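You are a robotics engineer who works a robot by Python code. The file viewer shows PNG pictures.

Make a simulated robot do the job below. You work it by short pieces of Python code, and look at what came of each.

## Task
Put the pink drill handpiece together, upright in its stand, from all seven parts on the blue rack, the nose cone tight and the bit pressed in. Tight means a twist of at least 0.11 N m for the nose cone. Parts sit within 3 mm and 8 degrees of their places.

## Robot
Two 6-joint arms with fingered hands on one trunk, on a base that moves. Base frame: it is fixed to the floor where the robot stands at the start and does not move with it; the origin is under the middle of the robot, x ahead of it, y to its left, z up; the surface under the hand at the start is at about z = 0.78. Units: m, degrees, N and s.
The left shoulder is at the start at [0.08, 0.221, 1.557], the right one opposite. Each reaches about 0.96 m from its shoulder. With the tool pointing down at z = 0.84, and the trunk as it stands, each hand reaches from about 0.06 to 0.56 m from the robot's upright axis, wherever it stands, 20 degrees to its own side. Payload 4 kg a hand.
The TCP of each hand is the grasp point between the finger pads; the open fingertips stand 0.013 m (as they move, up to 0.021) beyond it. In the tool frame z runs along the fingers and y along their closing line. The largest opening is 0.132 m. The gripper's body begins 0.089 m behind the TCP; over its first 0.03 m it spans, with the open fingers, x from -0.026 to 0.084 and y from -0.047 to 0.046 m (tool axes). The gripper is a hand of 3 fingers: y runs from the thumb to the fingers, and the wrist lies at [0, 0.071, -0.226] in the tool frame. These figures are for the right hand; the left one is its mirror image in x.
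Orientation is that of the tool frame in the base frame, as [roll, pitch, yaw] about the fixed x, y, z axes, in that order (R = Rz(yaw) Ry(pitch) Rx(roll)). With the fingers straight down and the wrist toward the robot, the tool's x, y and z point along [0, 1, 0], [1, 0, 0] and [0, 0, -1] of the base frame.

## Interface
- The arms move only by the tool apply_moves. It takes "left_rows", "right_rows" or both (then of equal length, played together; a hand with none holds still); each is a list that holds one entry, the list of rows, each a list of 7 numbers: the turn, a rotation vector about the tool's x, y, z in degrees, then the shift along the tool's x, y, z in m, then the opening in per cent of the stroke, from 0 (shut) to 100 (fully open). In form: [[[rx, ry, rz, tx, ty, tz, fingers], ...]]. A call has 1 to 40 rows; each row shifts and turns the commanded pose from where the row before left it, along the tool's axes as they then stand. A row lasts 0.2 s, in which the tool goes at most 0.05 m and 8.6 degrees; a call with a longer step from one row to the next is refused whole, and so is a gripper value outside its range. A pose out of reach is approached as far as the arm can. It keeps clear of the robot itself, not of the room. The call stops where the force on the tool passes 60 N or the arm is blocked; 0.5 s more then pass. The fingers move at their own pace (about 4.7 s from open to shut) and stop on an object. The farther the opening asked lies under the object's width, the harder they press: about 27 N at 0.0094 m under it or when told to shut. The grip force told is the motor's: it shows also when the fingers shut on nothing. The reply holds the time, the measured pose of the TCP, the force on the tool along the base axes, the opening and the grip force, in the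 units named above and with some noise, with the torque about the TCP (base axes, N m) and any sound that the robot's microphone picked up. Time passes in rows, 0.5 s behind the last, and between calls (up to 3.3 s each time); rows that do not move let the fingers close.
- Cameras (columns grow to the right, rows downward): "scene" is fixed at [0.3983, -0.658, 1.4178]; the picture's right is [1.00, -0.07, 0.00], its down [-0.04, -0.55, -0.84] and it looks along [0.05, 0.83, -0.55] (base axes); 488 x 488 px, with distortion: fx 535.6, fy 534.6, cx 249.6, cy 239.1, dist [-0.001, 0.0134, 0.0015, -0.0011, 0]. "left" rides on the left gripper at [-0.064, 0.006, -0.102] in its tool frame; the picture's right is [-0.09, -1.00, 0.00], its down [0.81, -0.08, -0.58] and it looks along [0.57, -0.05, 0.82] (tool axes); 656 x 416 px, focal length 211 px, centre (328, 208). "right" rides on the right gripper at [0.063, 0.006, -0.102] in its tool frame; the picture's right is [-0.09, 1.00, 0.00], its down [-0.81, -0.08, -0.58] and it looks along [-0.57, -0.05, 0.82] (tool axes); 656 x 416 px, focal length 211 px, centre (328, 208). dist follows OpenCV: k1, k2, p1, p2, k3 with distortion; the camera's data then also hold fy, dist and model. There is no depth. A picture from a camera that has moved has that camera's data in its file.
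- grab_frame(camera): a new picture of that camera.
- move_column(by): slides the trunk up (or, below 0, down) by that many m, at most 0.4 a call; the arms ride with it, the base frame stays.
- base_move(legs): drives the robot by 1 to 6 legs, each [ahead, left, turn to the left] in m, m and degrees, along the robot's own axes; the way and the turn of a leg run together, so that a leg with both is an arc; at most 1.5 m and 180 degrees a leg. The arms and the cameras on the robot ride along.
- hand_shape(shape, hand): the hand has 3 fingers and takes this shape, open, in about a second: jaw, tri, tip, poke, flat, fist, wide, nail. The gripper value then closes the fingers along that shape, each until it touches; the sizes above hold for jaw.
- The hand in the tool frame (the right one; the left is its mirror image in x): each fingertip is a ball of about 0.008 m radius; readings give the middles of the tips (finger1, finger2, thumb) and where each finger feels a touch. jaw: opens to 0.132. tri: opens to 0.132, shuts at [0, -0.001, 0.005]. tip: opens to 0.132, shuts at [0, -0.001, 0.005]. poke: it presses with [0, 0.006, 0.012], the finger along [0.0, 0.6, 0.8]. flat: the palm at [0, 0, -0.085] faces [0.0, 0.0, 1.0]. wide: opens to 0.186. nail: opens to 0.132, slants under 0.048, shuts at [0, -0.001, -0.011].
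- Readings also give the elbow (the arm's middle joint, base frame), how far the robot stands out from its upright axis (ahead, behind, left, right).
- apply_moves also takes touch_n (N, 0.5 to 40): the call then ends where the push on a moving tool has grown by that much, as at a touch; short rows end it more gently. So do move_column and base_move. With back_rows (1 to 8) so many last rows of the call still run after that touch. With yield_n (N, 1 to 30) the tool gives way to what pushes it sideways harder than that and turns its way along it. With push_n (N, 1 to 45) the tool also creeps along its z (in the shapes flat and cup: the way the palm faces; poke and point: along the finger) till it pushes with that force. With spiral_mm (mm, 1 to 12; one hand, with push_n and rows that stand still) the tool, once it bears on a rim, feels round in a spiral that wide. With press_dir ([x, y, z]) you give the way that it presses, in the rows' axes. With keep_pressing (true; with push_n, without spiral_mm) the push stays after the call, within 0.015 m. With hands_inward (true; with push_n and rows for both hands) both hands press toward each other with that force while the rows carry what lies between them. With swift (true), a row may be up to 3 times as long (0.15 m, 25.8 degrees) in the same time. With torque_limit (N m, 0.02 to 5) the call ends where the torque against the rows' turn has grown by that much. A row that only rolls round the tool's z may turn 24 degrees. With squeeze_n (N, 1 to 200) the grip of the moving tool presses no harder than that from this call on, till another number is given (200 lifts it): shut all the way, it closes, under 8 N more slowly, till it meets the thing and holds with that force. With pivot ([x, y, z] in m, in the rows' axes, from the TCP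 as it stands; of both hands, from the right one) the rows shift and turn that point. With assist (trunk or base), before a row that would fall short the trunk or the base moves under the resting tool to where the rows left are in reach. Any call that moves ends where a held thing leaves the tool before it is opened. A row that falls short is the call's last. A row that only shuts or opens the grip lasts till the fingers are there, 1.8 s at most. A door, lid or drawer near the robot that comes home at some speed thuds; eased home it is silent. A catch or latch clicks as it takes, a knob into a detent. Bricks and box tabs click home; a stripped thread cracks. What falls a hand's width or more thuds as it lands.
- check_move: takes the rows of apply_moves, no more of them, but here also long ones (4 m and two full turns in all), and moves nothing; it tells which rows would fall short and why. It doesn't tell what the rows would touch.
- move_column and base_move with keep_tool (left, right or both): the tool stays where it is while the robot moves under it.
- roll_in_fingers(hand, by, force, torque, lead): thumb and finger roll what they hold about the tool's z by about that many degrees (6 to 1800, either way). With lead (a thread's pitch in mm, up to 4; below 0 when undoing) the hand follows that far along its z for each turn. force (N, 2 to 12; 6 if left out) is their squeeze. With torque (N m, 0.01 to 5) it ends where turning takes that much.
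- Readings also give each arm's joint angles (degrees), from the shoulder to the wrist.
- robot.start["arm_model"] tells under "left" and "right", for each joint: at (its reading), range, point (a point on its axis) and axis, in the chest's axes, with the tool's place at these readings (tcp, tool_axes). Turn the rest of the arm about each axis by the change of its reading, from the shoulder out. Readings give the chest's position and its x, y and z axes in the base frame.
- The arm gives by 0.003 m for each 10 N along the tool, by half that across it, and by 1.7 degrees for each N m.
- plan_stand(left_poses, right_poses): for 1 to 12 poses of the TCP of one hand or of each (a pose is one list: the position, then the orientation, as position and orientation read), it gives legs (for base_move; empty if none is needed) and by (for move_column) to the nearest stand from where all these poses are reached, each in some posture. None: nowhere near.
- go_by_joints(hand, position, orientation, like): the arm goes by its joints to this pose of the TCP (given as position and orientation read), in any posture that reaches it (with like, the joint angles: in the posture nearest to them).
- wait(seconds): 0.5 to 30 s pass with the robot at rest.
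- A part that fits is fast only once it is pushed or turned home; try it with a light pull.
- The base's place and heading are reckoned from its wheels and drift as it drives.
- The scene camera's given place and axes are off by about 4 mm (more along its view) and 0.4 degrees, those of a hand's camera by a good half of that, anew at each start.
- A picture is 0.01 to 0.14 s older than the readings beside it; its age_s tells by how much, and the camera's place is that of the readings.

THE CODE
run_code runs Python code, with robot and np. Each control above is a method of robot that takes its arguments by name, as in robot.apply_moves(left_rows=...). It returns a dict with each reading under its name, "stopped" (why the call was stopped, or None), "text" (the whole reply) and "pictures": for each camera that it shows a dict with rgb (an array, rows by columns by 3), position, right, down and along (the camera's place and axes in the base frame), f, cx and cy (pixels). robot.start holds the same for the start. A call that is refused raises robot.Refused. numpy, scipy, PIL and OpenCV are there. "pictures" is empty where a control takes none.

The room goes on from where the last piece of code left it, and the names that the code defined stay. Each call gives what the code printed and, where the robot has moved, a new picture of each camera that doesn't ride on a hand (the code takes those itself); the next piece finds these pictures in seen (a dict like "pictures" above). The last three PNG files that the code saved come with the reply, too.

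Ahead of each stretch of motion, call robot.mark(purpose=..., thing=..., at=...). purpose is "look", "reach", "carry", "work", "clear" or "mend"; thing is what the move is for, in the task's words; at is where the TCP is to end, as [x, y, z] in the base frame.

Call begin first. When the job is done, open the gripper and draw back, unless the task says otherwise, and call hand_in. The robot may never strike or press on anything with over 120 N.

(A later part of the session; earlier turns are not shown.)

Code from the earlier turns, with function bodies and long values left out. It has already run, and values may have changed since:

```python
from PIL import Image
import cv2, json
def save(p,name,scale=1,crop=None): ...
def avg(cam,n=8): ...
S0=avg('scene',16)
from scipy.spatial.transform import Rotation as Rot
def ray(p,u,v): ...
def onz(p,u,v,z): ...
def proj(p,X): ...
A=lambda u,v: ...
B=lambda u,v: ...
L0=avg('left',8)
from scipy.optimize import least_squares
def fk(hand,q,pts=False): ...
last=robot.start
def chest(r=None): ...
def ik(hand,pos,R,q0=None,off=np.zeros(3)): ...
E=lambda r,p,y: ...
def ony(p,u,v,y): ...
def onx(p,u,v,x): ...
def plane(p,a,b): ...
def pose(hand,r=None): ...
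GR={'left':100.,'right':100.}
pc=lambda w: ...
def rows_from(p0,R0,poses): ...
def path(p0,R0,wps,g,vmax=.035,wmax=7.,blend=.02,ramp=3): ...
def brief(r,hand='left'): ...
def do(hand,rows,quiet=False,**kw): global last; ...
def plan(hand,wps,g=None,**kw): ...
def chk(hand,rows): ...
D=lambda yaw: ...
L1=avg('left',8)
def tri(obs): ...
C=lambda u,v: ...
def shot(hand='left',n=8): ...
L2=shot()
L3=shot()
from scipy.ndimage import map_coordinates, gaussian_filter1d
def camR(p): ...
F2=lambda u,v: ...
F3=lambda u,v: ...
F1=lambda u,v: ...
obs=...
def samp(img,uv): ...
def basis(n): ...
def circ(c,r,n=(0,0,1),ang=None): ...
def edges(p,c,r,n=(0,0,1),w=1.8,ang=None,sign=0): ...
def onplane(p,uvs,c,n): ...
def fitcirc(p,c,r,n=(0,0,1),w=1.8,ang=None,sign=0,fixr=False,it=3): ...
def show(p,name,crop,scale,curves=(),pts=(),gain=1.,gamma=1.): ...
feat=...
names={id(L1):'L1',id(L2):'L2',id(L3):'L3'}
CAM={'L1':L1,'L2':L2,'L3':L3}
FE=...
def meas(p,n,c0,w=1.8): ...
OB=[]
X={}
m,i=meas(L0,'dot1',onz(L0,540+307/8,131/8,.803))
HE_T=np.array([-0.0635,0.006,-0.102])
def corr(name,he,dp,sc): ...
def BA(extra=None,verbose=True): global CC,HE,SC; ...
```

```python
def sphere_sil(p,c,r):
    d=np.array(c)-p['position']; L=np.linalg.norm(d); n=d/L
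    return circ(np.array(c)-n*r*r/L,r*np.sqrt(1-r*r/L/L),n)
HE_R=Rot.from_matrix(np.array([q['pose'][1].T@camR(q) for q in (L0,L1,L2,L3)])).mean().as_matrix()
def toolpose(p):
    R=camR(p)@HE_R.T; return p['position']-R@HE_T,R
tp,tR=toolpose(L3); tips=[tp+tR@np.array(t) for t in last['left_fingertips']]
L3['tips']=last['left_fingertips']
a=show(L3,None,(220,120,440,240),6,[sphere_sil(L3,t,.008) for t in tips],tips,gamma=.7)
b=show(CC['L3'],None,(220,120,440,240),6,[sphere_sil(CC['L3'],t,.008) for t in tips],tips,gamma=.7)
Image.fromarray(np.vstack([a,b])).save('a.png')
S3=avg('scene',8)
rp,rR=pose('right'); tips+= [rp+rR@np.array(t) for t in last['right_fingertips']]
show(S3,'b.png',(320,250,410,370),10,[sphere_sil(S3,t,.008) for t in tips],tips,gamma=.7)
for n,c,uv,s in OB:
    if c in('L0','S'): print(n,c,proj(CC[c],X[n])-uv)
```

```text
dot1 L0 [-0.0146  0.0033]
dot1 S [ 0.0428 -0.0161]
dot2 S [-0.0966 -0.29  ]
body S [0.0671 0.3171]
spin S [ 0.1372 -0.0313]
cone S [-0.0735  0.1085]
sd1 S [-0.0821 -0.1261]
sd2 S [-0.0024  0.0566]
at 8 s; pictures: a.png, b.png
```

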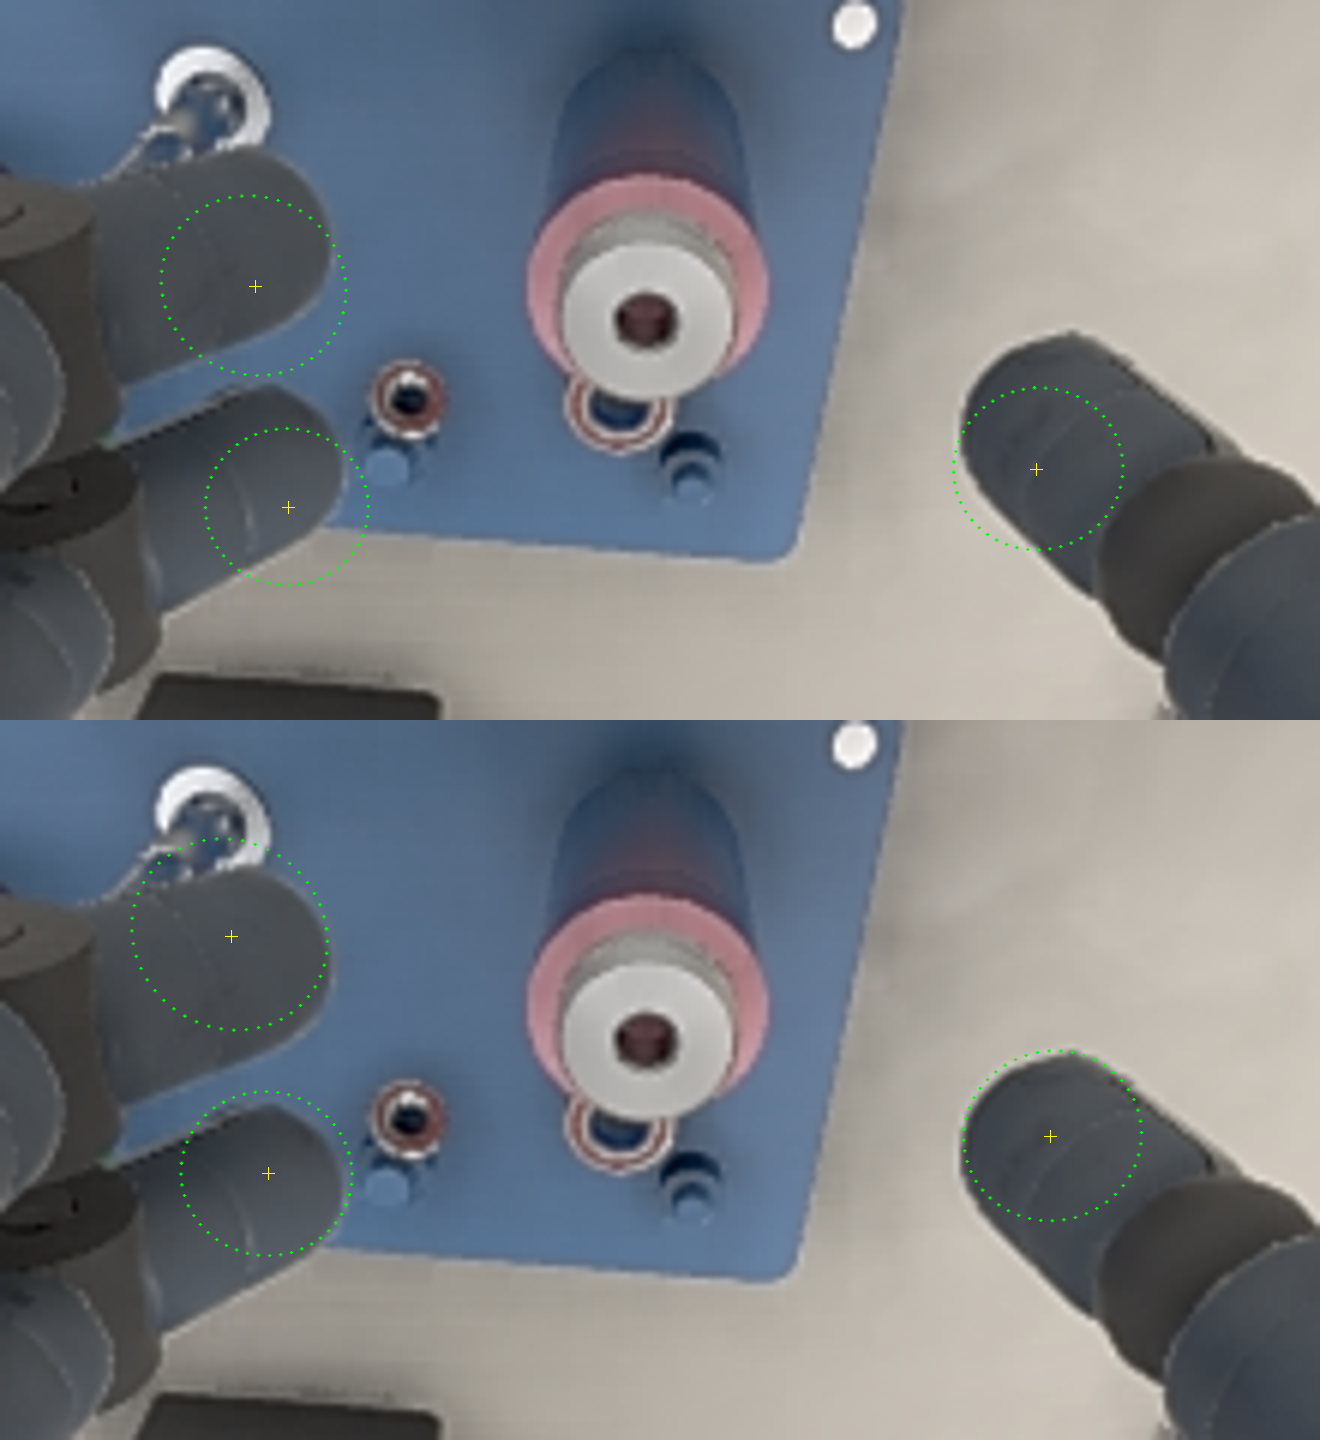

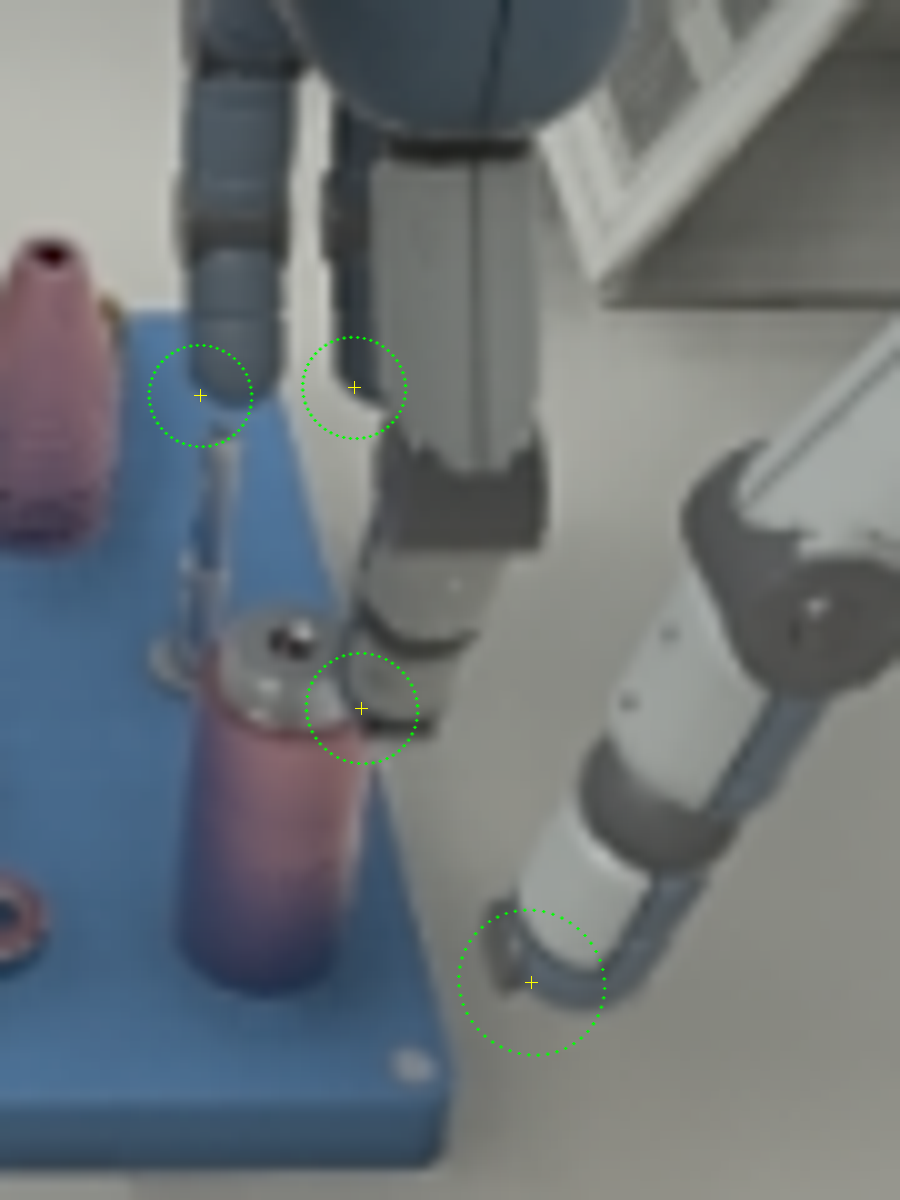

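```python
def setcam(p,t,R):
    q=dict(p); q.update(position=np.array(t),right=R[:,0],down=R[:,1],along=R[:,2]); return q
def pert(p,e):
    R=camR(p); return setcam(p,p['position']+R@e[:3]/1000,R@Rot.from_rotvec(np.radians(e[3:])).as_matrix())
def he_true():
    return HE_T+HE_R@HE[:3]/1000, HE_R@Rot.from_rotvec(np.radians(HE[3:])).as_matrix()
def tool_of(q):
    t,Rh=he_true(); R=camR(q)@Rh.T; return q['position']-R@t,R
def cam_of(p,tp,tR):
    t,Rh=he_true(); return setcam(p,tp+tR@t,tR@Rh)
def toolcam(p): return cam_of(p,np.zeros(3),np.eye(3))
eul=lambda R:np.round(Rot.from_matrix(R).as_euler('xyz',degrees=True),2)
for c in('L1','L2','L3'):
    t,R=tool_of(CC[c]); print(t,eul(R))
EST={'left':tool_of(CC['L3']),'right':pose('right')}
def blend(a,b,k):
    return a[0]+k*(b[0]-a[0]), Rot.from_rotvec(k*Rot.from_matrix(b[1]@a[1].T).as_rotvec()).as_matrix()@a[1]
def advance(ps,rows):
    p,R=ps
    for r in rows: p=p+R@np.array(r[3:6]); R=R@Rot.from_rotvec(np.radians(r[:3])).as_matrix()
    return p,R
LOG=[]
def do(hand,rows,quiet=False,**kw):
    global last
    r=robot.apply_moves(**{hand+'_rows':[rows]},**kw); last=r; GR[hand]=rows[-1][6]; LOG.append(r)
    pred=advance(EST[hand],rows); m=pose(hand)
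    free=r['stopped'] is None and not any(k in kw for k in('push_n','yield_n')) and np.linalg.norm(pred[0]-m[0])<.004
    EST[hand]=blend(pred,m,.25) if free else m
    if not quiet:
        brief(r,hand); print('   meas-pred mm',np.round((m[0]-pred[0])*1000,1),'tips',r[hand+'_fingertips'])
        for l in r['text'].split('\n'):
            if l.split(':')[0] not in robot.start and 'joints allow' not in l: print('   >',l)
    return r
def plan(hand,wps,g=None,**kw):
    p0,R0=EST[hand]; return rows_from(p0,R0,path(p0,R0,wps,GR[hand] if g is None else g,**kw))
def shot(hand='left',n=8):
    q=avg(hand,n); q['pose']=pose(hand); q['est']=EST[hand]; q['tips']=last[hand+'_fingertips']; del q['frames']; return q
def locate(p,ns,verbose=True,extraobs=()):
    """camera pose in the map from landmarks, with the readings as a prior"""
    q0=cam_of(p,*blend(p['est'],toolpose(p),.4)); q=q0
    for it in range(2):
        ob=[(n,*meas(q,n,X[n],w=2.5 if it==0 else 1.5)) for n in ns]
        def f(e):
            qq=pert(q0,e); return np.concatenate([(proj(qq,X[n])-uv)/.15 for n,uv,_ in ob]+[(proj(qq,Y)-uv)/.2 for Y,uv in extraobs]+[e/np.r_[.7,.7,.7,.13,.13,.13]])
        s=least_squares(f,np.zeros(6),loss='soft_l1',f_scale=2); q=pert(q0,s.x)
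    if verbose: print('locate',np.round(s.x,2),[(n,np.round(proj(q,X[n])-uv,2),i) for n,uv,i in ob]); t,R=tool_of(q); print('  tool',t,eul(R))
    q['obs']=[(n,uv) for n,uv,_ in ob]
    return q
tgt=np.array([.5884,-.0432,.845])
rows=plan('left',[(tgt+[0,0,.028],D(177)),(tgt,D(177))],g=lambda s:44-12*s,vmax=.012,blend=.012,ramp=2)
chk('left',rows)
robot.mark(purpose='reach',thing='motor body of the pink drill handpiece',at=tgt.tolist())
r=do('left',rows)
L4=shot(); save(L4,'a.png',2)
```

```text
[0.5834 0.1157 0.9356] [-179.89    0.13  176.89]
[0.5878 0.0371 0.898 ] [179.95  -0.26 177.35]
[ 0.5942 -0.0423  0.8913] [-179.99    0.16  176.91]
6 rows: left hand would fall short: row 5 (row 5: the arm is stretched; short by 0.009 m and 0.0 degrees; the last pose is in reach with the trunk moved by -0.1 m; with assist the robot looks for a place from which the rows are in reach)
left fingertips at the last pose, as now bent (base frame): [[0.602, -0.006, 0.839], [0.578, -0.005, 0.839], [0.586, -0.081, 0.84]]
t 9.6 stop: None | pos [0.5883, -0.0438, 0.8556] ori [179.9, 0.1, 176.8] F [0.2, -0.6, -0.3] M [-0.02, -0.02, -0.01] open 0.0427 grip 0.1
   meas-pred mm [-0.1 -0.6 10.6] tips [[-0.012, 0.0294, 0.0059], [0.0115, 0.0302, 0.006], [-0.0006, -0.0297, 0.0041]]
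   > left hand out of reach, approached as far as the arm can: row 5 (row 5: the arm is stretched; short by 0.009 m and 0.0 degrees)
at 10 s; pictures: scene, a.png
```

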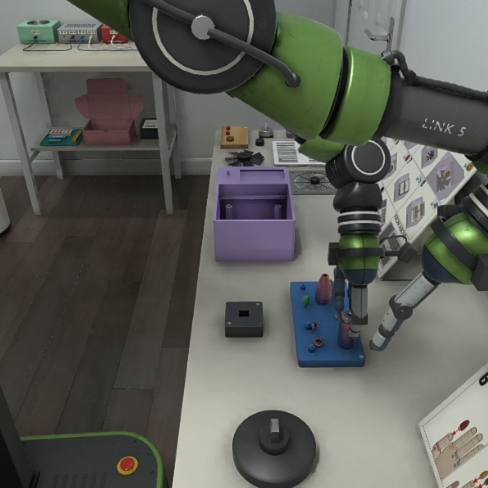

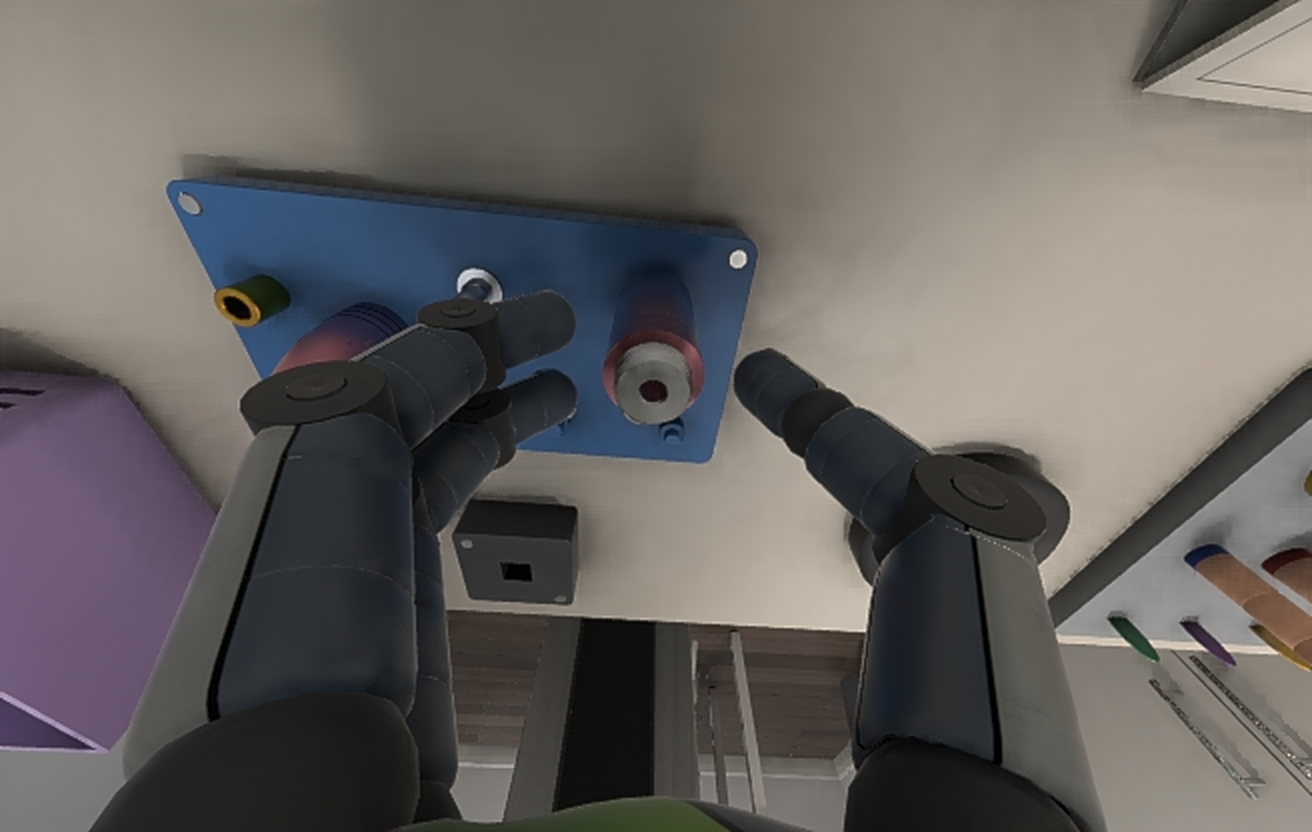

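```python
print(last['left_joint angles'],last['chest position'])
SCc=CC['S']
print('rack bottom edge z', ony(SCc,*A(805,960),onz(SCc,*A(812,897),.8002)[1]))
c=onz(SCc,418,425,.785); print('card corner',c)
n=np.array([-.866,.055,.5]); n/=np.linalg.norm(n)
rp,rR=pose('right')
for t in last['right_fingertips'][:2]+[[0,.065,-.02],[0,.046,-.09]]:
    P_=rp+rR@np.array(t); print(P_,[round((P_+[0,0,dz]-c)@n-.008,3) for dz in(0,-.05,-.06,-.07)])
# small bearing tilt
def fit3d(views,c,n,radii,signs,it=3,w=1.5,ang=None,fixn=False):
    c=np.array(c,float); n=np.array(n,float)/np.linalg.norm(n); radii=list(radii)
    for i in range(it):
        ed=[(p,k,*edges(p,c,r,n,w if i==0 else 1.,ang,s)) for p in views for k,(r,s) in enumerate(zip(radii,signs))]
        a,b,_=basis(n)
        def f(x):
            cc=c+x[:3]/1000; nn=n+a*x[3]+b*x[4]; nn/=np.linalg.norm(nn)
            return np.concatenate([np.sqrt(np.clip(m/np.median(m),0,1.5))*(np.linalg.norm(onplane(p,e,cc,nn)-cc,axis=1)*1000-x[5+k]) for p,k,e,m in ed]+[x[3:5]*(1000 if fixn else 0)])
        s=least_squares(f,np.r_[np.zeros(5),np.array(radii)*1000],loss='soft_l1',f_scale=.2)
        c=c+s.x[:3]/1000; n=n+a*s.x[3]+b*s.x[4]; n/=np.linalg.norm(n); radii=s.x[5:]/1000
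    return c,n,radii,np.median(np.abs(s.fun))
c0=tri([(CC['L1'],C(828,660)),(CC['L2'],(215+915/6,60+718/6)),(CC['L3'],(150+828/6,60+758/6)),(SCc,A(366,588))]); print(c0)
sb=fit3d([CC['L1'],CC['L2'],CC['L3']],c0[0],(.6,-.3,.75),[.006],[0]); print(sb,np.degrees(np.arccos(sb[1][2])),np.degrees(np.arctan2(sb[1][1],sb[1][0])))
ims=[]
for k in('L1','L2','L3','S'):
    u,v=np.round(proj(CC[k],sb[0])).astype(int); cr=(u-16,v-16,u+16,v+16)
    ims.append(np.vstack([show(CC[k],None,cr,12,gamma=.7),show(CC[k],None,cr,12,[circ(sb[0],sb[2][0],sb[1]),circ(sb[0],.0033,sb[1])],gamma=.7)]))
Image.fromarray(np.hstack(ims)).save('a.png')
for dz in(-.05,-.06,-.07):
    print(dz,[(nm,np.round(ik('left',p,D(y),[-20,20,0,60,30,-80,70],off=np.array([0,0,dz]))[0][[3,5]])) for nm,p,y in [('small',(.545,-.004,.793),150),('big',(.546,-.039,.793),177),('big',(.546,-.039,.793),215),('brass',(.587,.102,.80),177),('top',(.429,.032,.98),177)]])
```

```text
[-20.8, 43.2, 0.0, 12.1, 49.7, -53.1, 77.2] [0.0059, -0.0, 1.5557]
rack bottom edge z [ 0.612  -0.0785  0.7847]
card corner [ 0.6601 -0.1908  0.785 ]
[ 0.7149 -0.2199  0.9825] [np.float64(0.042), np.float64(0.017), np.float64(0.012), np.float64(0.007)]
[ 0.7154 -0.2429  0.9829] [np.float64(0.04), np.float64(0.015), np.float64(0.01), np.float64(0.005)]
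[ 0.7062 -0.2319  1.0082] [np.float64(0.061), np.float64(0.036), np.float64(0.031), np.float64(0.026)]
[ 0.6874 -0.2319  1.0782] [np.float64(0.113), np.float64(0.088), np.float64(0.083), np.float64(0.078)]
(array([ 0.5462, -0.0037,  0.807 ]), array([0.3, 0.5, 0.1, 0.2]))
(array([ 0.5462, -0.0042,  0.8083]), array([ 0.7921, -0.1225,  0.5979]), array([0.0052]), np.float64(0.32805873895003995)) 53.27844397312034 -8.79211939649996
-0.05 [('small', array([ 23., -74.])), ('big', array([ 38., -60.])), ('big', array([ 52., -39.])), ('brass', array([ 38., -71.])), ('top', array([109., -95.]))]
-0.06 [('small', array([ 32., -78.])), ('big', array([ 42., -62.])), ('big', array([ 55., -41.])), ('brass', array([ 42., -73.])), ('top', array([110., -96.]))]
-0.07 [('small', array([ 37., -80.])), ('big', array([ 46., -64.])), ('big', array([ 58., -43.])), ('brass', array([ 46., -75.])), ('top', array([112., -97.]))]
at 10 s; pictures: a.png
```

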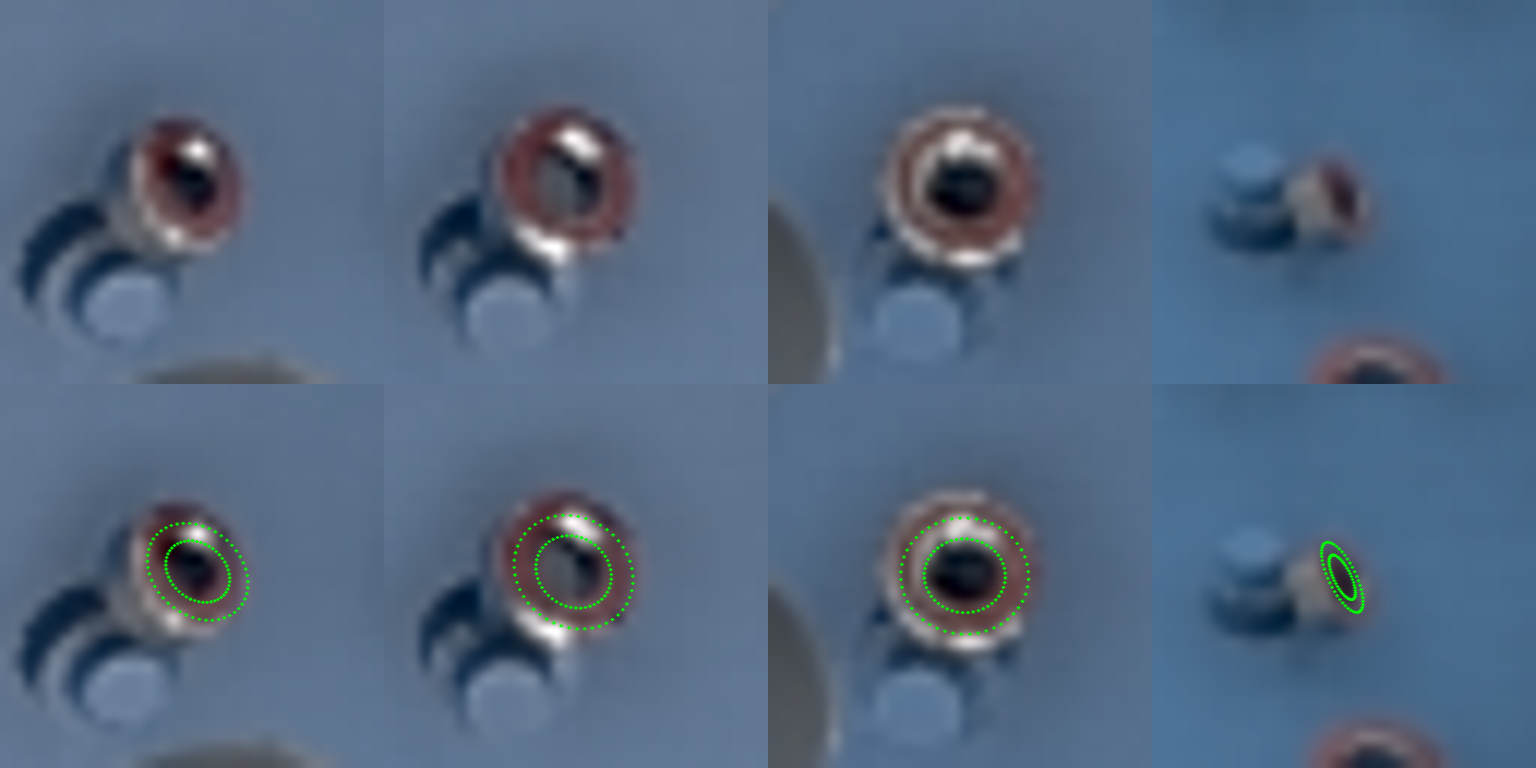

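```python
def ok(hand,rows):
    r=robot.check_move(**{hand+'_rows':[rows]}); good='every row is in reach' in r['text']
    if not good: print(r['text'])
    return good
def go(hand,rows,**kw):
    assert ok(hand,rows); return do(hand,rows,**kw)
rt=[.645,-.235,1.035]
rows=plan('right',[(rt,E(166,0,90))],g=100,ramp=2)
assert ok('right',rows)
robot.mark(purpose='clear',thing='idle right hand, clear of the card before the trunk sinks',at=rt)
do('right',rows)
robot.mark(purpose='reach',thing='motor body of the pink drill handpiece',at=tgt.tolist())
last=robot.move_column(by=-.06,keep_tool='left'); brief(last); brief(last,'right'); print(last['chest position'],last['left_joint angles'])
EST['left']=pose('left'); EST['right']=pose('right')
L5=shot(); q=locate(L5,['dot1','dot2','body','brass','sd1'])
print(robot.check_move(left_rows=[[[0,0,0,0,0,0,GR['left']]]])['text'],last['left_fingertips'])
save(L5,'a.png',2)
```

```text
right hand would fall short: row 1, 2, 3, 4 (row 1: joint 5 at its end (1 is at the shoulder); short by 0.004 m and 1.0 degrees; no clear posture reaches the last pose from here; it does with the base 0.424 m ahead and 0.424 to the left; it does with the tool turned by [0.0, -15.0, 0.0] degrees about the base axes; with assist the robot looks for a place from which the rows are in reach)
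right fingertips at the last pose, as now bent (base frame): [[0.715, -0.223, 1.05], [0.715, -0.247, 1.05], [0.57, -0.235, 1.014]]
Traceback (most recent call last):
  File "code19", line 10, in <module>
    assert ok('right',rows)
           ~~^^^^^^^^^^^^^^
AssertionError
at 10 s; pictures: scene
```

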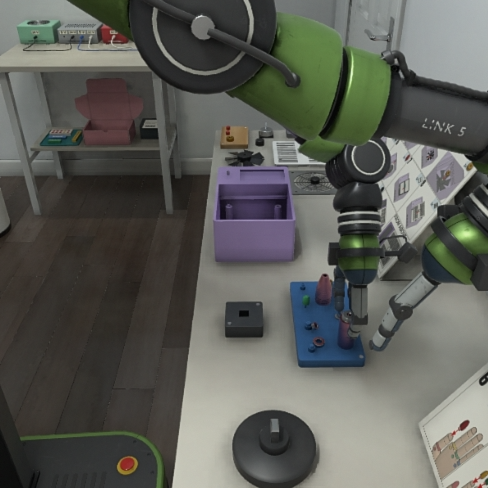

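```python
cp,cR=chest(); q0=np.array(last['right_joint angles'])
for dq in ([0,0,0,0,0,8,0],[0,0,0,6,0,4,0],[0,-8,0,20,0,4,0],[0,-12,0,25,0,4,0],[0,-14,0,26,0,4,0],[0,-18,0,36,0,4,0]):
    p,R=fk('right',q0+dq); p=cp+cR@p; R=cR@R
    cl=min((p+R@np.array(t)+[0,0,-.06]-c)@n-.008 for t in last['right_fingertips'][:2])
    th=p+R@np.array(last['right_fingertips'][2])+[0,0,-.06]
    rows=plan('right',[(p,R)],g=100,ramp=2)
    print(dq,p,eul(R),round(cl,3),proj(SCc,th),ok('right',rows))
```

```text
[0, 0, 0, 0, 0, 8, 0] [ 0.6696 -0.2319  0.9823] [171.9    0.06  90.1 ] -0.012 [393.6084 391.42  ] True
[0, 0, 0, 6, 0, 4, 0] [ 0.6884 -0.2322  1.0156] [169.9    0.11  90.05] -0.01 [413.7109 372.9611] True
[0, -8, 0, 20, 0, 4, 0] [ 0.6862 -0.2322  1.0088] [163.9    0.22  90.03] -0.007 [411.7825 381.4305] True
right hand would fall short: row 2 (row 2: joint 5 at its end (1 is at the shoulder); short by 0.007 m and 4.0 degrees; another posture of the arm reaches the last pose; with assist the robot looks for a place from which the rows are in reach)
right fingertips at the last pose, as now bent (base frame): [[0.742, -0.22, 1.015], [0.742, -0.244, 1.015], [0.599, -0.232, 0.972]]
[0, -12, 0, 25, 0, 4, 0] [ 0.6722 -0.232   0.9964] [162.9    0.24  90.02] -0.0 [398.7619 389.699 ] False
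right hand would fall short: row 2 (row 2: joint 5 at its end (1 is at the shoulder); short by 0.003 m and 4.0 degrees; another posture of the arm reaches the last pose; with assist the robot looks for a place from which the rows are in reach)
right fingertips at the last pose, as now bent (base frame): [[0.727, -0.22, 0.999], [0.727, -0.244, 0.999], [0.584, -0.232, 0.959]]
[0, -14, 0, 26, 0, 4, 0] [ 0.6574 -0.2317  0.9819] [163.9    0.22  90.03] 0.005 [384.6247 397.6632] False
right hand would fall short: row 2, 3, 4 (row 2: joint 5 at its end (1 is at the shoulder); short by 0.005 m and 4.0 degrees; another posture of the arm reaches the last pose; with assist the robot looks for a place from which the rows are in reach)
right fingertips at the last pose, as now bent (base frame): [[0.732, -0.219, 1.027], [0.732, -0.243, 1.027], [0.594, -0.232, 0.972]]
[0, -18, 0, 36, 0, 4, 0] [ 0.6646 -0.2318  1.0023] [157.9    0.32  90.  ] 0.014 [394.5656 389.9712] False
at 10 s; pictures: scene
```

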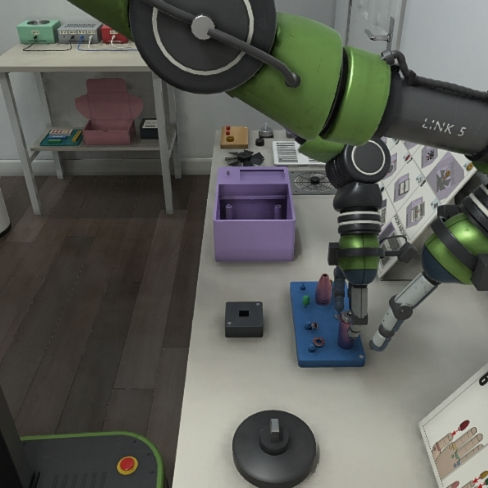

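```python
robot.mark(purpose='clear',thing='idle right fingers, clear of the card before the trunk sinks',at=list(last['right_position']))
do('right',[[0,0,0,0,0,0,60]])
robot.mark(purpose='reach',thing='motor body of the pink drill handpiece',at=tgt.tolist())
last=robot.move_column(by=-.06,keep_tool='left'); brief(last); brief(last,'right'); print(last['chest position'],last['left_joint angles'])
EST['left']=pose('left'); EST['right']=pose('right')
L5=shot(); q=locate(L5,['dot1','dot2','body','brass','sd1'])
print(robot.check_move(left_rows=[[[0,0,0,0,0,0,GR['left']]]])['text'],last['left_fingertips'])
save(L5,'a.png',2)
```

```text
t 11.5 stop: None | pos [0.6411, -0.2318, 0.9883] ori [-179.8, 0.0, 89.9] F [0.5, -0.3, 0.0] M [0.04, 0.01, 0.01] open 0.0786 grip 0.1
   meas-pred mm [0.1 0.  0. ] tips [[0.0121, 0.0472, 0.0051], [-0.0117, 0.0469, 0.0054], [0.0002, -0.0491, 0.0043]]
   > left_mean force: [-0.02, 0.0, 0.16]
   > right_mean force: [-0.11, -0.06, 0.11]
t 12.7 stop: None | pos [0.5893, -0.0434, 0.8563] ori [179.9, 0.1, 176.8] F [0.5, 0.9, -0.2] M [-0.04, -0.01, -0.01] open 0.0427 grip 0.0
t 12.7 stop: None | pos [0.6403, -0.2328, 0.9826] ori [-179.8, 0.0, 89.9] F [0.6, 0.0, -0.6] M [0.01, -0.01, 0.01] open 0.0788 grip 0.0
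[0.0059, -0.0012, 1.5533] [-20.8, 48.8, 0.0, 0.9, 53.2, -49.6, 71.6]
locate [-1.18  0.56 -0.41 -0.1   0.14  0.07] [('dot1', array([0.12, 0.02]), [(5.99, 0.05)]), ('dot2', array([ 0.1 , -0.13]), [(6.15, 0.06)]), ('body', array([-0.09,  0.07]), [(6.86, 0.12)]), ('brass', array([-0.08,  0.01]), [(13.82, 0.05), (8.34, 0.1)]), ('sd1', array([-0.08,  0.02]), [(6.59, 0.17)])]
  tool [ 0.5881 -0.0423  0.8565] [-179.92    0.05  176.87]
every row is in reach
left fingertips at the last pose, as now bent (base frame): [[0.601, -0.013, 0.85], [0.577, -0.012, 0.85], [0.586, -0.073, 0.852]] [[-0.012, 0.0294, 0.0059], [0.0115, 0.0302, 0.006], [-0.0006, -0.0297, 0.0041]]
at 13 s; pictures: scene, a.png
```

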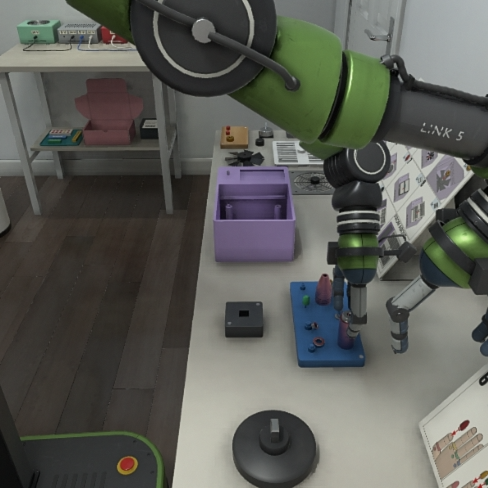

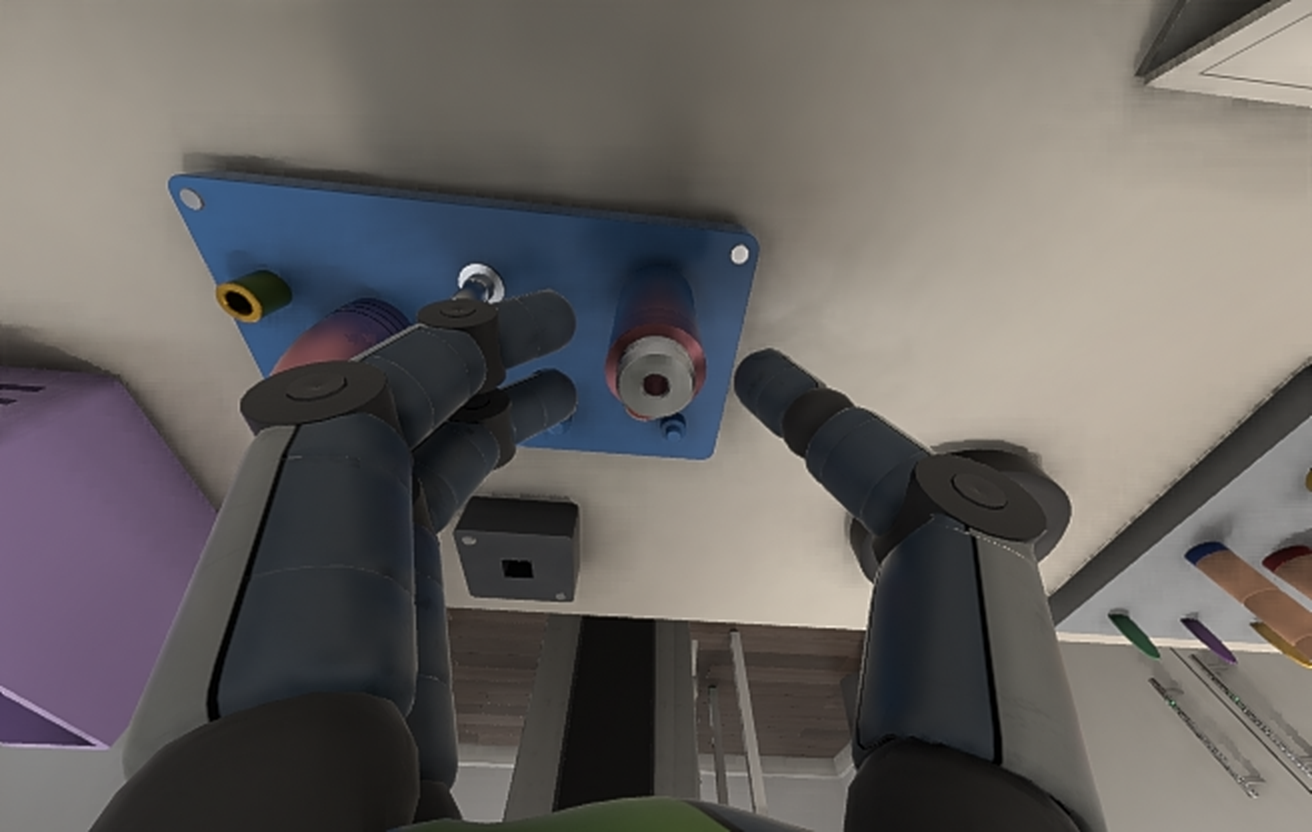

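```python
print(last['text'])
EST['left']=tool_of(q)
for dz in (-.002,-.01,-.03,.003,.011):
    print(dz,robot.check_move(left_rows=[[[0,0,0,0,0,dz,GR['left']]]])['text'].split('\n')[0])
p_,R_=pose('left')
qa=np.array(last['left_joint angles']); cp,cR=chest(); pa,Ra=fk('left',qa); pa=cp+cR@pa; print(pa)
qb,e=ik('left',pa,cR@Ra,[-20,35,0,30,50,-55,80]); print(qb,e)
for s in np.linspace(0,1,5):
    p,R=fk('left',qa+s*(qb-qa)); print(np.round((cp+cR@p-pa)*1000,1),eul(cR@R))
```

```text
clock: 12.7
left_position: [0.5893, -0.0434, 0.8563]
left_orientation: [179.9, 0.1, 176.8]
left_force: [0.5, 0.9, -0.2]
left_moment: [-0.04, -0.01, -0.01]
left_opening: 0.0427
left_grip_force: 0.0
left_shape: jaw
left_fingertips: [[-0.012, 0.0294, 0.0059], [0.0115, 0.0302, 0.006], [-0.0006, -0.0297, 0.0041]]
left_joint angles: [-20.8, 48.8, 0.0, 0.9, 53.2, -49.6, 71.6]
left_elbow: [0.3671, 0.1118, 1.3346]
left hand out of reach, approached as far as the arm can: row 1
right_position: [0.6403, -0.2328, 0.9826]
right_orientation: [-179.8, 0.0, 89.9]
right_force: [0.6, 0.0, -0.6]
right_moment: [0.01, -0.01, 0.01]
right_opening: 0.0788
right_grip_force: 0.0
right_shape: jaw
right_fingertips: [[0.0121, 0.0472, 0.0051], [-0.0117, 0.0469, 0.0054], [0.0002, -0.0491, 0.0043]]
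right_joint angles: [1.0, 48.4, 0.0, 27.4, -0.7, -115.7, -1.1]
right_elbow: [0.3852, -0.2249, 1.3307]
trunk travel left (down, up): [-0.804, 0.036]
robot x, y, heading: [-0.0008, 0.0032, -0.4]
stands out: [0.767, 0.29, 0.312, 0.295]
chest position: [0.0059, -0.0012, 1.5533]
chest axes: [[1.0, 0.0, -0.0037], [0.0, 1.0, 0.0006], [0.0037, -0.0006, 1.0]]
-0.002 every row is in reach
-0.01 left hand would fall short: row 1 (row 1: joint 3 at its end (1 is at the shoulder); short by 0.008 m and 0.0 degrees; another posture of the arm reaches the last pose; with assist the robot looks for a place from which the rows are in reach)
-0.03 left hand would fall short: row 1 (row 1: joint 3 at its end (1 is at the shoulder); short by 0.029 m and 0.0 degrees; another posture of the arm reaches the last pose; with assist the robot looks for a place from which the rows are in reach)
0.003 every row is in reach
0.011 left hand would fall short: row 1 (row 1: the arm is stretched; short by 0.006 m and 0.0 degrees; the last pose is in reach with the trunk moved by -0.1 m; with assist the robot looks for a place from which the rows are in reach)
[ 0.5855 -0.0432  0.8592]
[-20.7997  38.0975   0.      23.3265  46.5135 -57.1881  82.7635] 2.473361755392539e-13
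[0. 0. 0.] [179.86   0.36 176.87]
[ 1.7 -1.5 -1.4] [-179.93    0.37  176.79]
[ 2.2 -2.  -1.9] [-179.86    0.37  176.75]
[ 1.7 -1.5 -1.4] [-179.93    0.36  176.78]
[ 0. -0. -0.] [179.86   0.36 176.87]
at 13 s; pictures: scene
```

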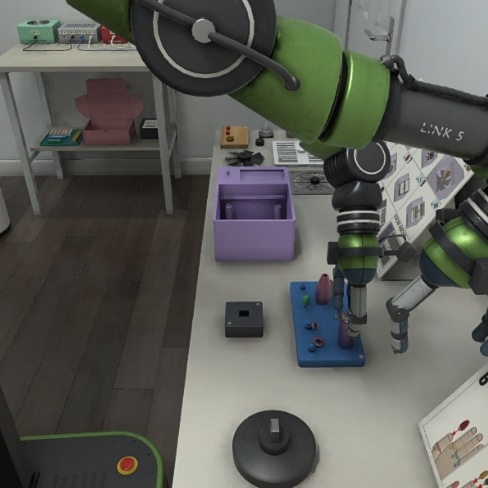

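```python
robot.mark(purpose='mend',thing='left elbow, bent back from its straight limit',at=[.5884,-.0428,.857])
last=robot.go_by_joints(hand='left',position=[.5884,-.0428,.857],orientation=[180,0,177],like=[-20.8,37,0,25,46,-58,83.5])
brief(last); print(last['left_joint angles'])
assert last['left_joint angles'][3]>18
robot.mark(purpose='reach',thing='motor body of the pink drill handpiece',at=tgt.tolist())
last=robot.move_column(by=-.06,keep_tool='left'); brief(last); brief(last,'right'); print(last['chest position'],last['left_joint angles'])
EST['left']=pose('left'); EST['right']=pose('right')
L6=shot(); q=locate(L6,['dot1','dot2','body','brass','sd1'])
save(L6,'a.png',2)
```

```text
t 14.7 stop: None | pos [0.5882, -0.0426, 0.8557] ori [-179.9, -0.1, 176.9] F [0.1, 0.2, 0.1] M [0.0, -0.04, 0.02] open 0.0427 grip 0.0
[-20.6, 37.2, 0.0, 25.3, 46.3, -58.3, 83.6]
t 16.2 stop: None | pos [0.5876, -0.0425, 0.8584] ori [179.8, -0.1, 176.9] F [-0.4, 0.5, -1.1] M [-0.01, 0.0, 0.03] open 0.0427 grip 0.0
t 16.2 stop: None | pos [0.6412, -0.2313, 0.9241] ori [-179.8, 0.0, 89.9] F [0.4, 0.3, 0.5] M [0.01, 0.02, 0.0] open 0.0788 grip 0.1
[0.0059, -0.0015, 1.4917] [-20.8, 28.2, 0.0, 52.6, 39.9, -71.6, 97.7]
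locate [-0.52  0.93 -0.86  0.03  0.1   0.09] [('dot1', array([ 0.14, -0.06]), [(5.98, 0.08)]), ('dot2', array([ 0.16, -0.02]), [(6.06, 0.09)]), ('body', array([-0.09,  0.02]), [(7.02, 0.17)]), ('brass', array([-0.2 ,  0.16]), [(13.08, 0.19), (8.32, 0.11)]), ('sd1', array([-0.  , -0.09]), [(6.89, 0.4)])]
  tool [ 0.5869 -0.0419  0.8598] [179.93  -0.1  176.89]
at 16 s; pictures: scene, a.png
```

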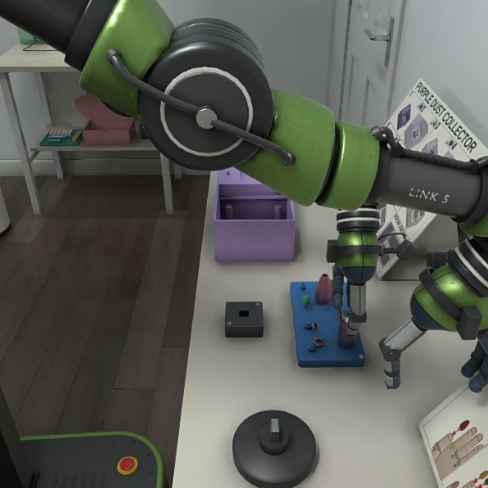

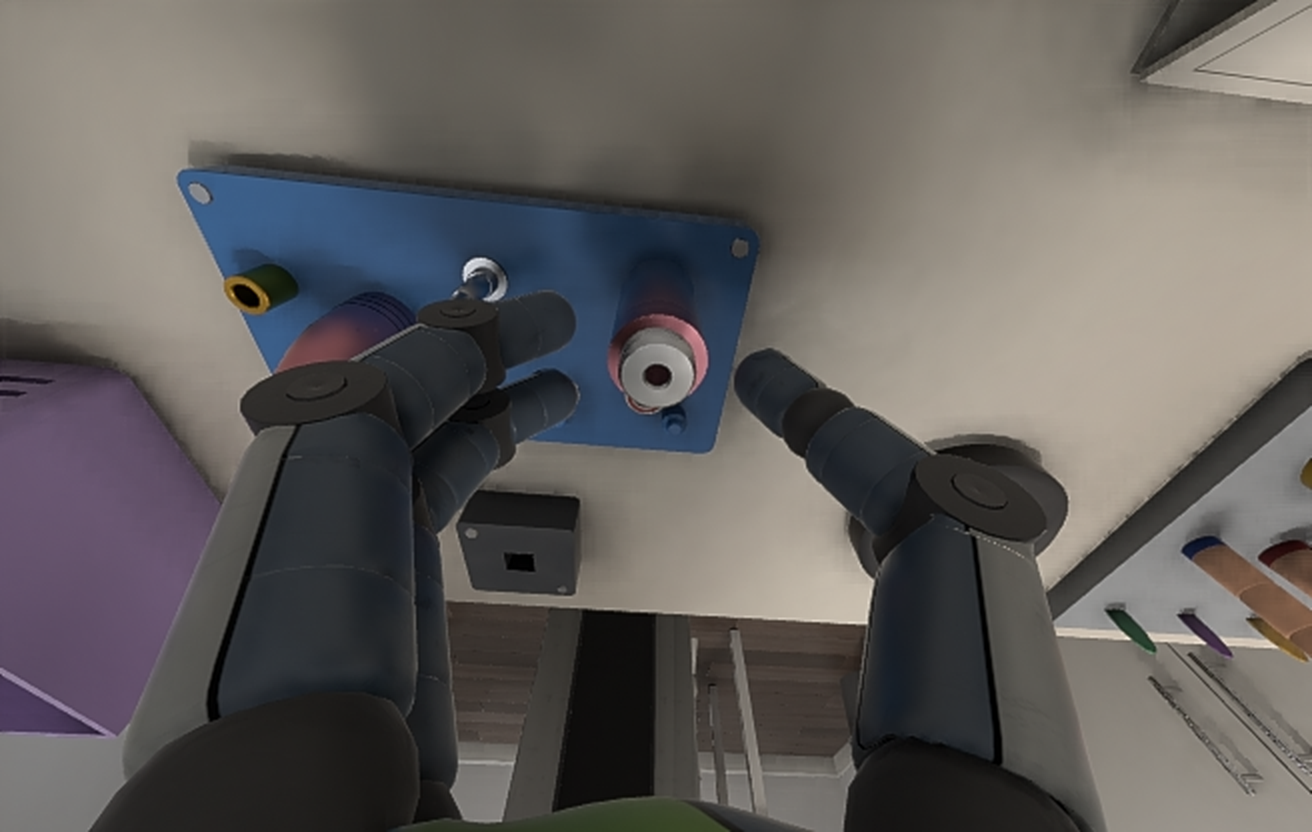

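```python
EST['left']=tool_of(q)
tgt=np.array([.5884,-.0430,.843])
rows=plan('left',[(tgt,D(177))],g=lambda s:32-5*s,vmax=.008,ramp=2)
rows+=[[0,0,0,0,0,0,0]]
r=go('left',rows,squeeze_n=16)
L7=shot(); q=locate(L7,['dot1','dot2','brass','sd1'])
m,i=meas(q,'body',X['body']); bw=onz(q,*m,X['body'][2]); tp,tR=tool_of(q); print('body',bw,i,'in tool',tR.T@(bw-tp))
show(toolcam(L7),'a.png',(240,120,420,250),7,[sphere_sil(toolcam(L7),t,.008) for t in L7['tips']],L7['tips'],gamma=.7)
```

```text
t 19.6 stop: None | pos [0.5899, -0.0425, 0.8404] ori [179.7, -0.1, 176.9] F [0.6, -0.3, 0.0] M [0.05, 0.01, 0.01] open 0.0206 grip 13.5
   meas-pred mm [ 1.5  0.5 -2.6] tips [[-0.0123, 0.016, 0.0051], [0.0109, 0.018, 0.0043], [0.0001, -0.018, 0.0028]]
   > left_touch: [[-0.0081, 0.0122, 0.0057], [0.0095, 0.0132, 0.0053], [0.0013, -0.0119, 0.0043]]
locate [-0.38  0.37 -0.05  0.07 -0.03  0.22] [('dot1', array([0.35, 0.02]), [(5.87, 0.07)]), ('dot2', array([ 0.25, -0.08]), [(6.44, 0.14)]), ('brass', array([-0.43,  0.43]), [(12.41, 0.1), (8.07, 0.08)]), ('sd1', array([-12.96,  -2.44]), [(25.06, 0.36)])]
  tool [ 0.5886 -0.0421  0.8416] [179.97  -0.01 176.76]
body [ 0.5877 -0.0427  0.8621] [(6.8, 0.25)] in tool [ 0.0009 -0.0006 -0.0205]
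at 20 s; pictures: scene, a.png
```

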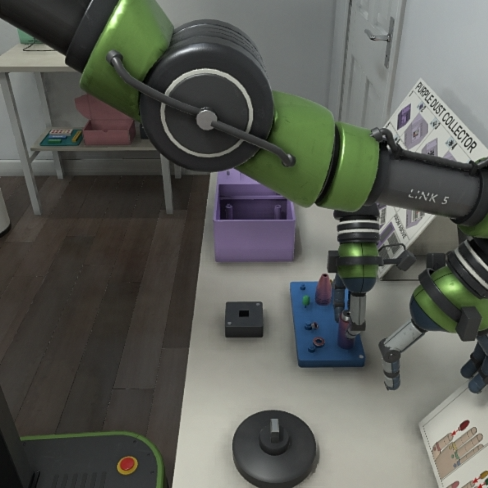

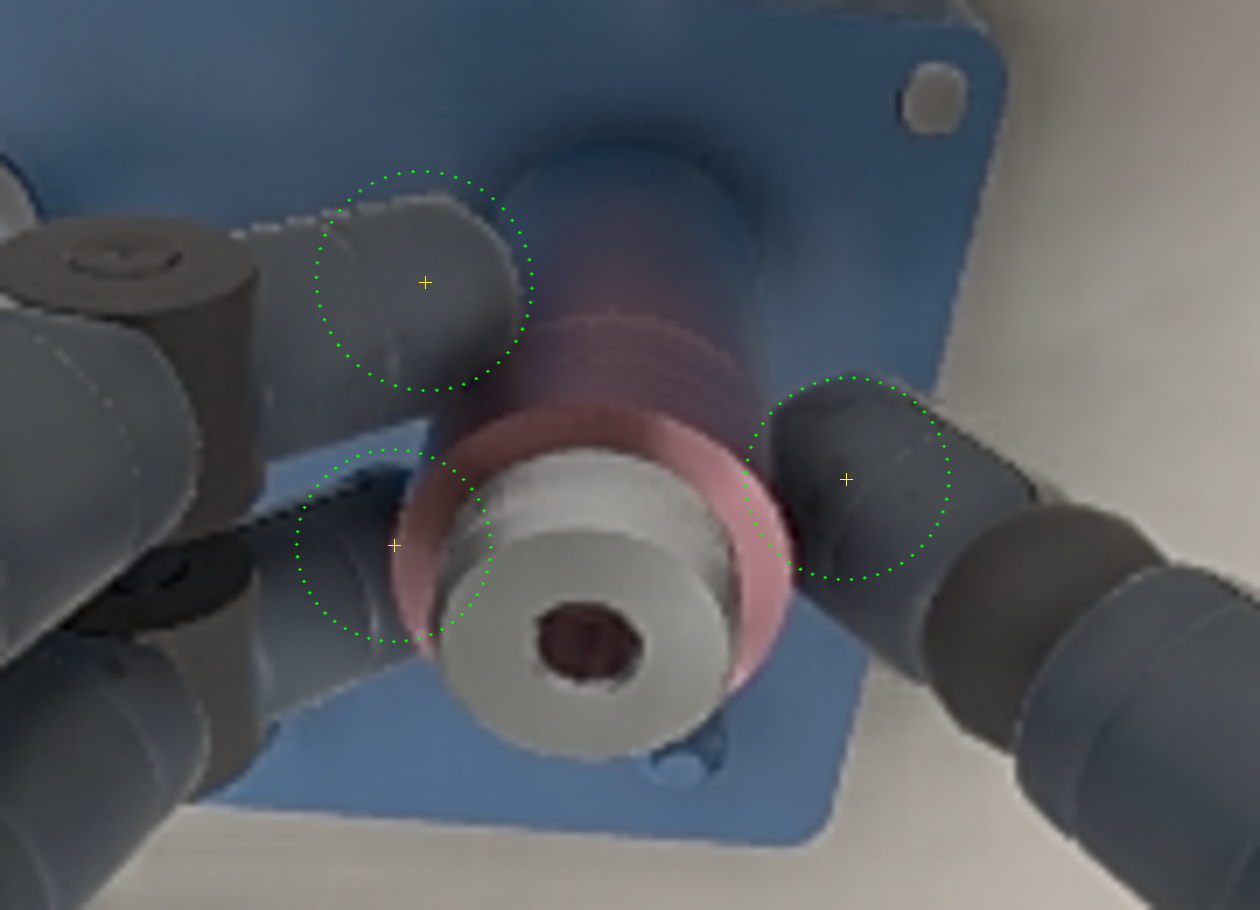

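```python
EST['left']=blend(EST['left'],(tp,tR),.7)
ST=(X['sd1']+X['sd2'])/2
p0=EST['left'][0]
robot.mark(purpose='carry',thing='motor body, to the stand',at=[float(ST[0]),float(ST[1]),.851])
w1=path(*EST['left'],[(p0+[0,0,.02],EST['left'][1])],0,vmax=.008,ramp=1)
lift=[(p0+[0,0,z],EST['left'][1],0) for z in(.002,.007,.014,.023)]
rest=path(lift[-1][0],lift[-1][1],[(p0+[0,0,.052],D(177)),((ST[0]+.001,ST[1],.89),D(176.8)),((ST[0]+.001,ST[1],.880),D(176.8))],0,vmax=.028,blend=.018,ramp=2)
rows=rows_from(*EST['left'],lift+rest)
r=go('left',rows)
L8=shot(); S8=avg('scene',12)
save(L8,'a.png',2)
show(S8,'b.png',(205,240,295,350),10,gamma=.7);
```

```text
t 22.8 stop: None | pos [0.4309, 0.0304, 0.8781] ori [-179.7, -0.2, 177.2] F [0.4, 0.8, -1.7] M [-0.01, 0.01, -0.02] open 0.0202 grip 15.6
   meas-pred mm [ 0.5 -1.4 -1.9] tips [[-0.0123, 0.016, 0.0051], [0.0109, 0.018, 0.0043], [0.0008, -0.0182, 0.0034]]
   > left_touch: [[-0.0078, 0.0122, 0.0049], [0.0091, 0.0129, 0.005], [0.0012, -0.011, 0.004]]
at 23 s; pictures: scene, a.png, b.png
```

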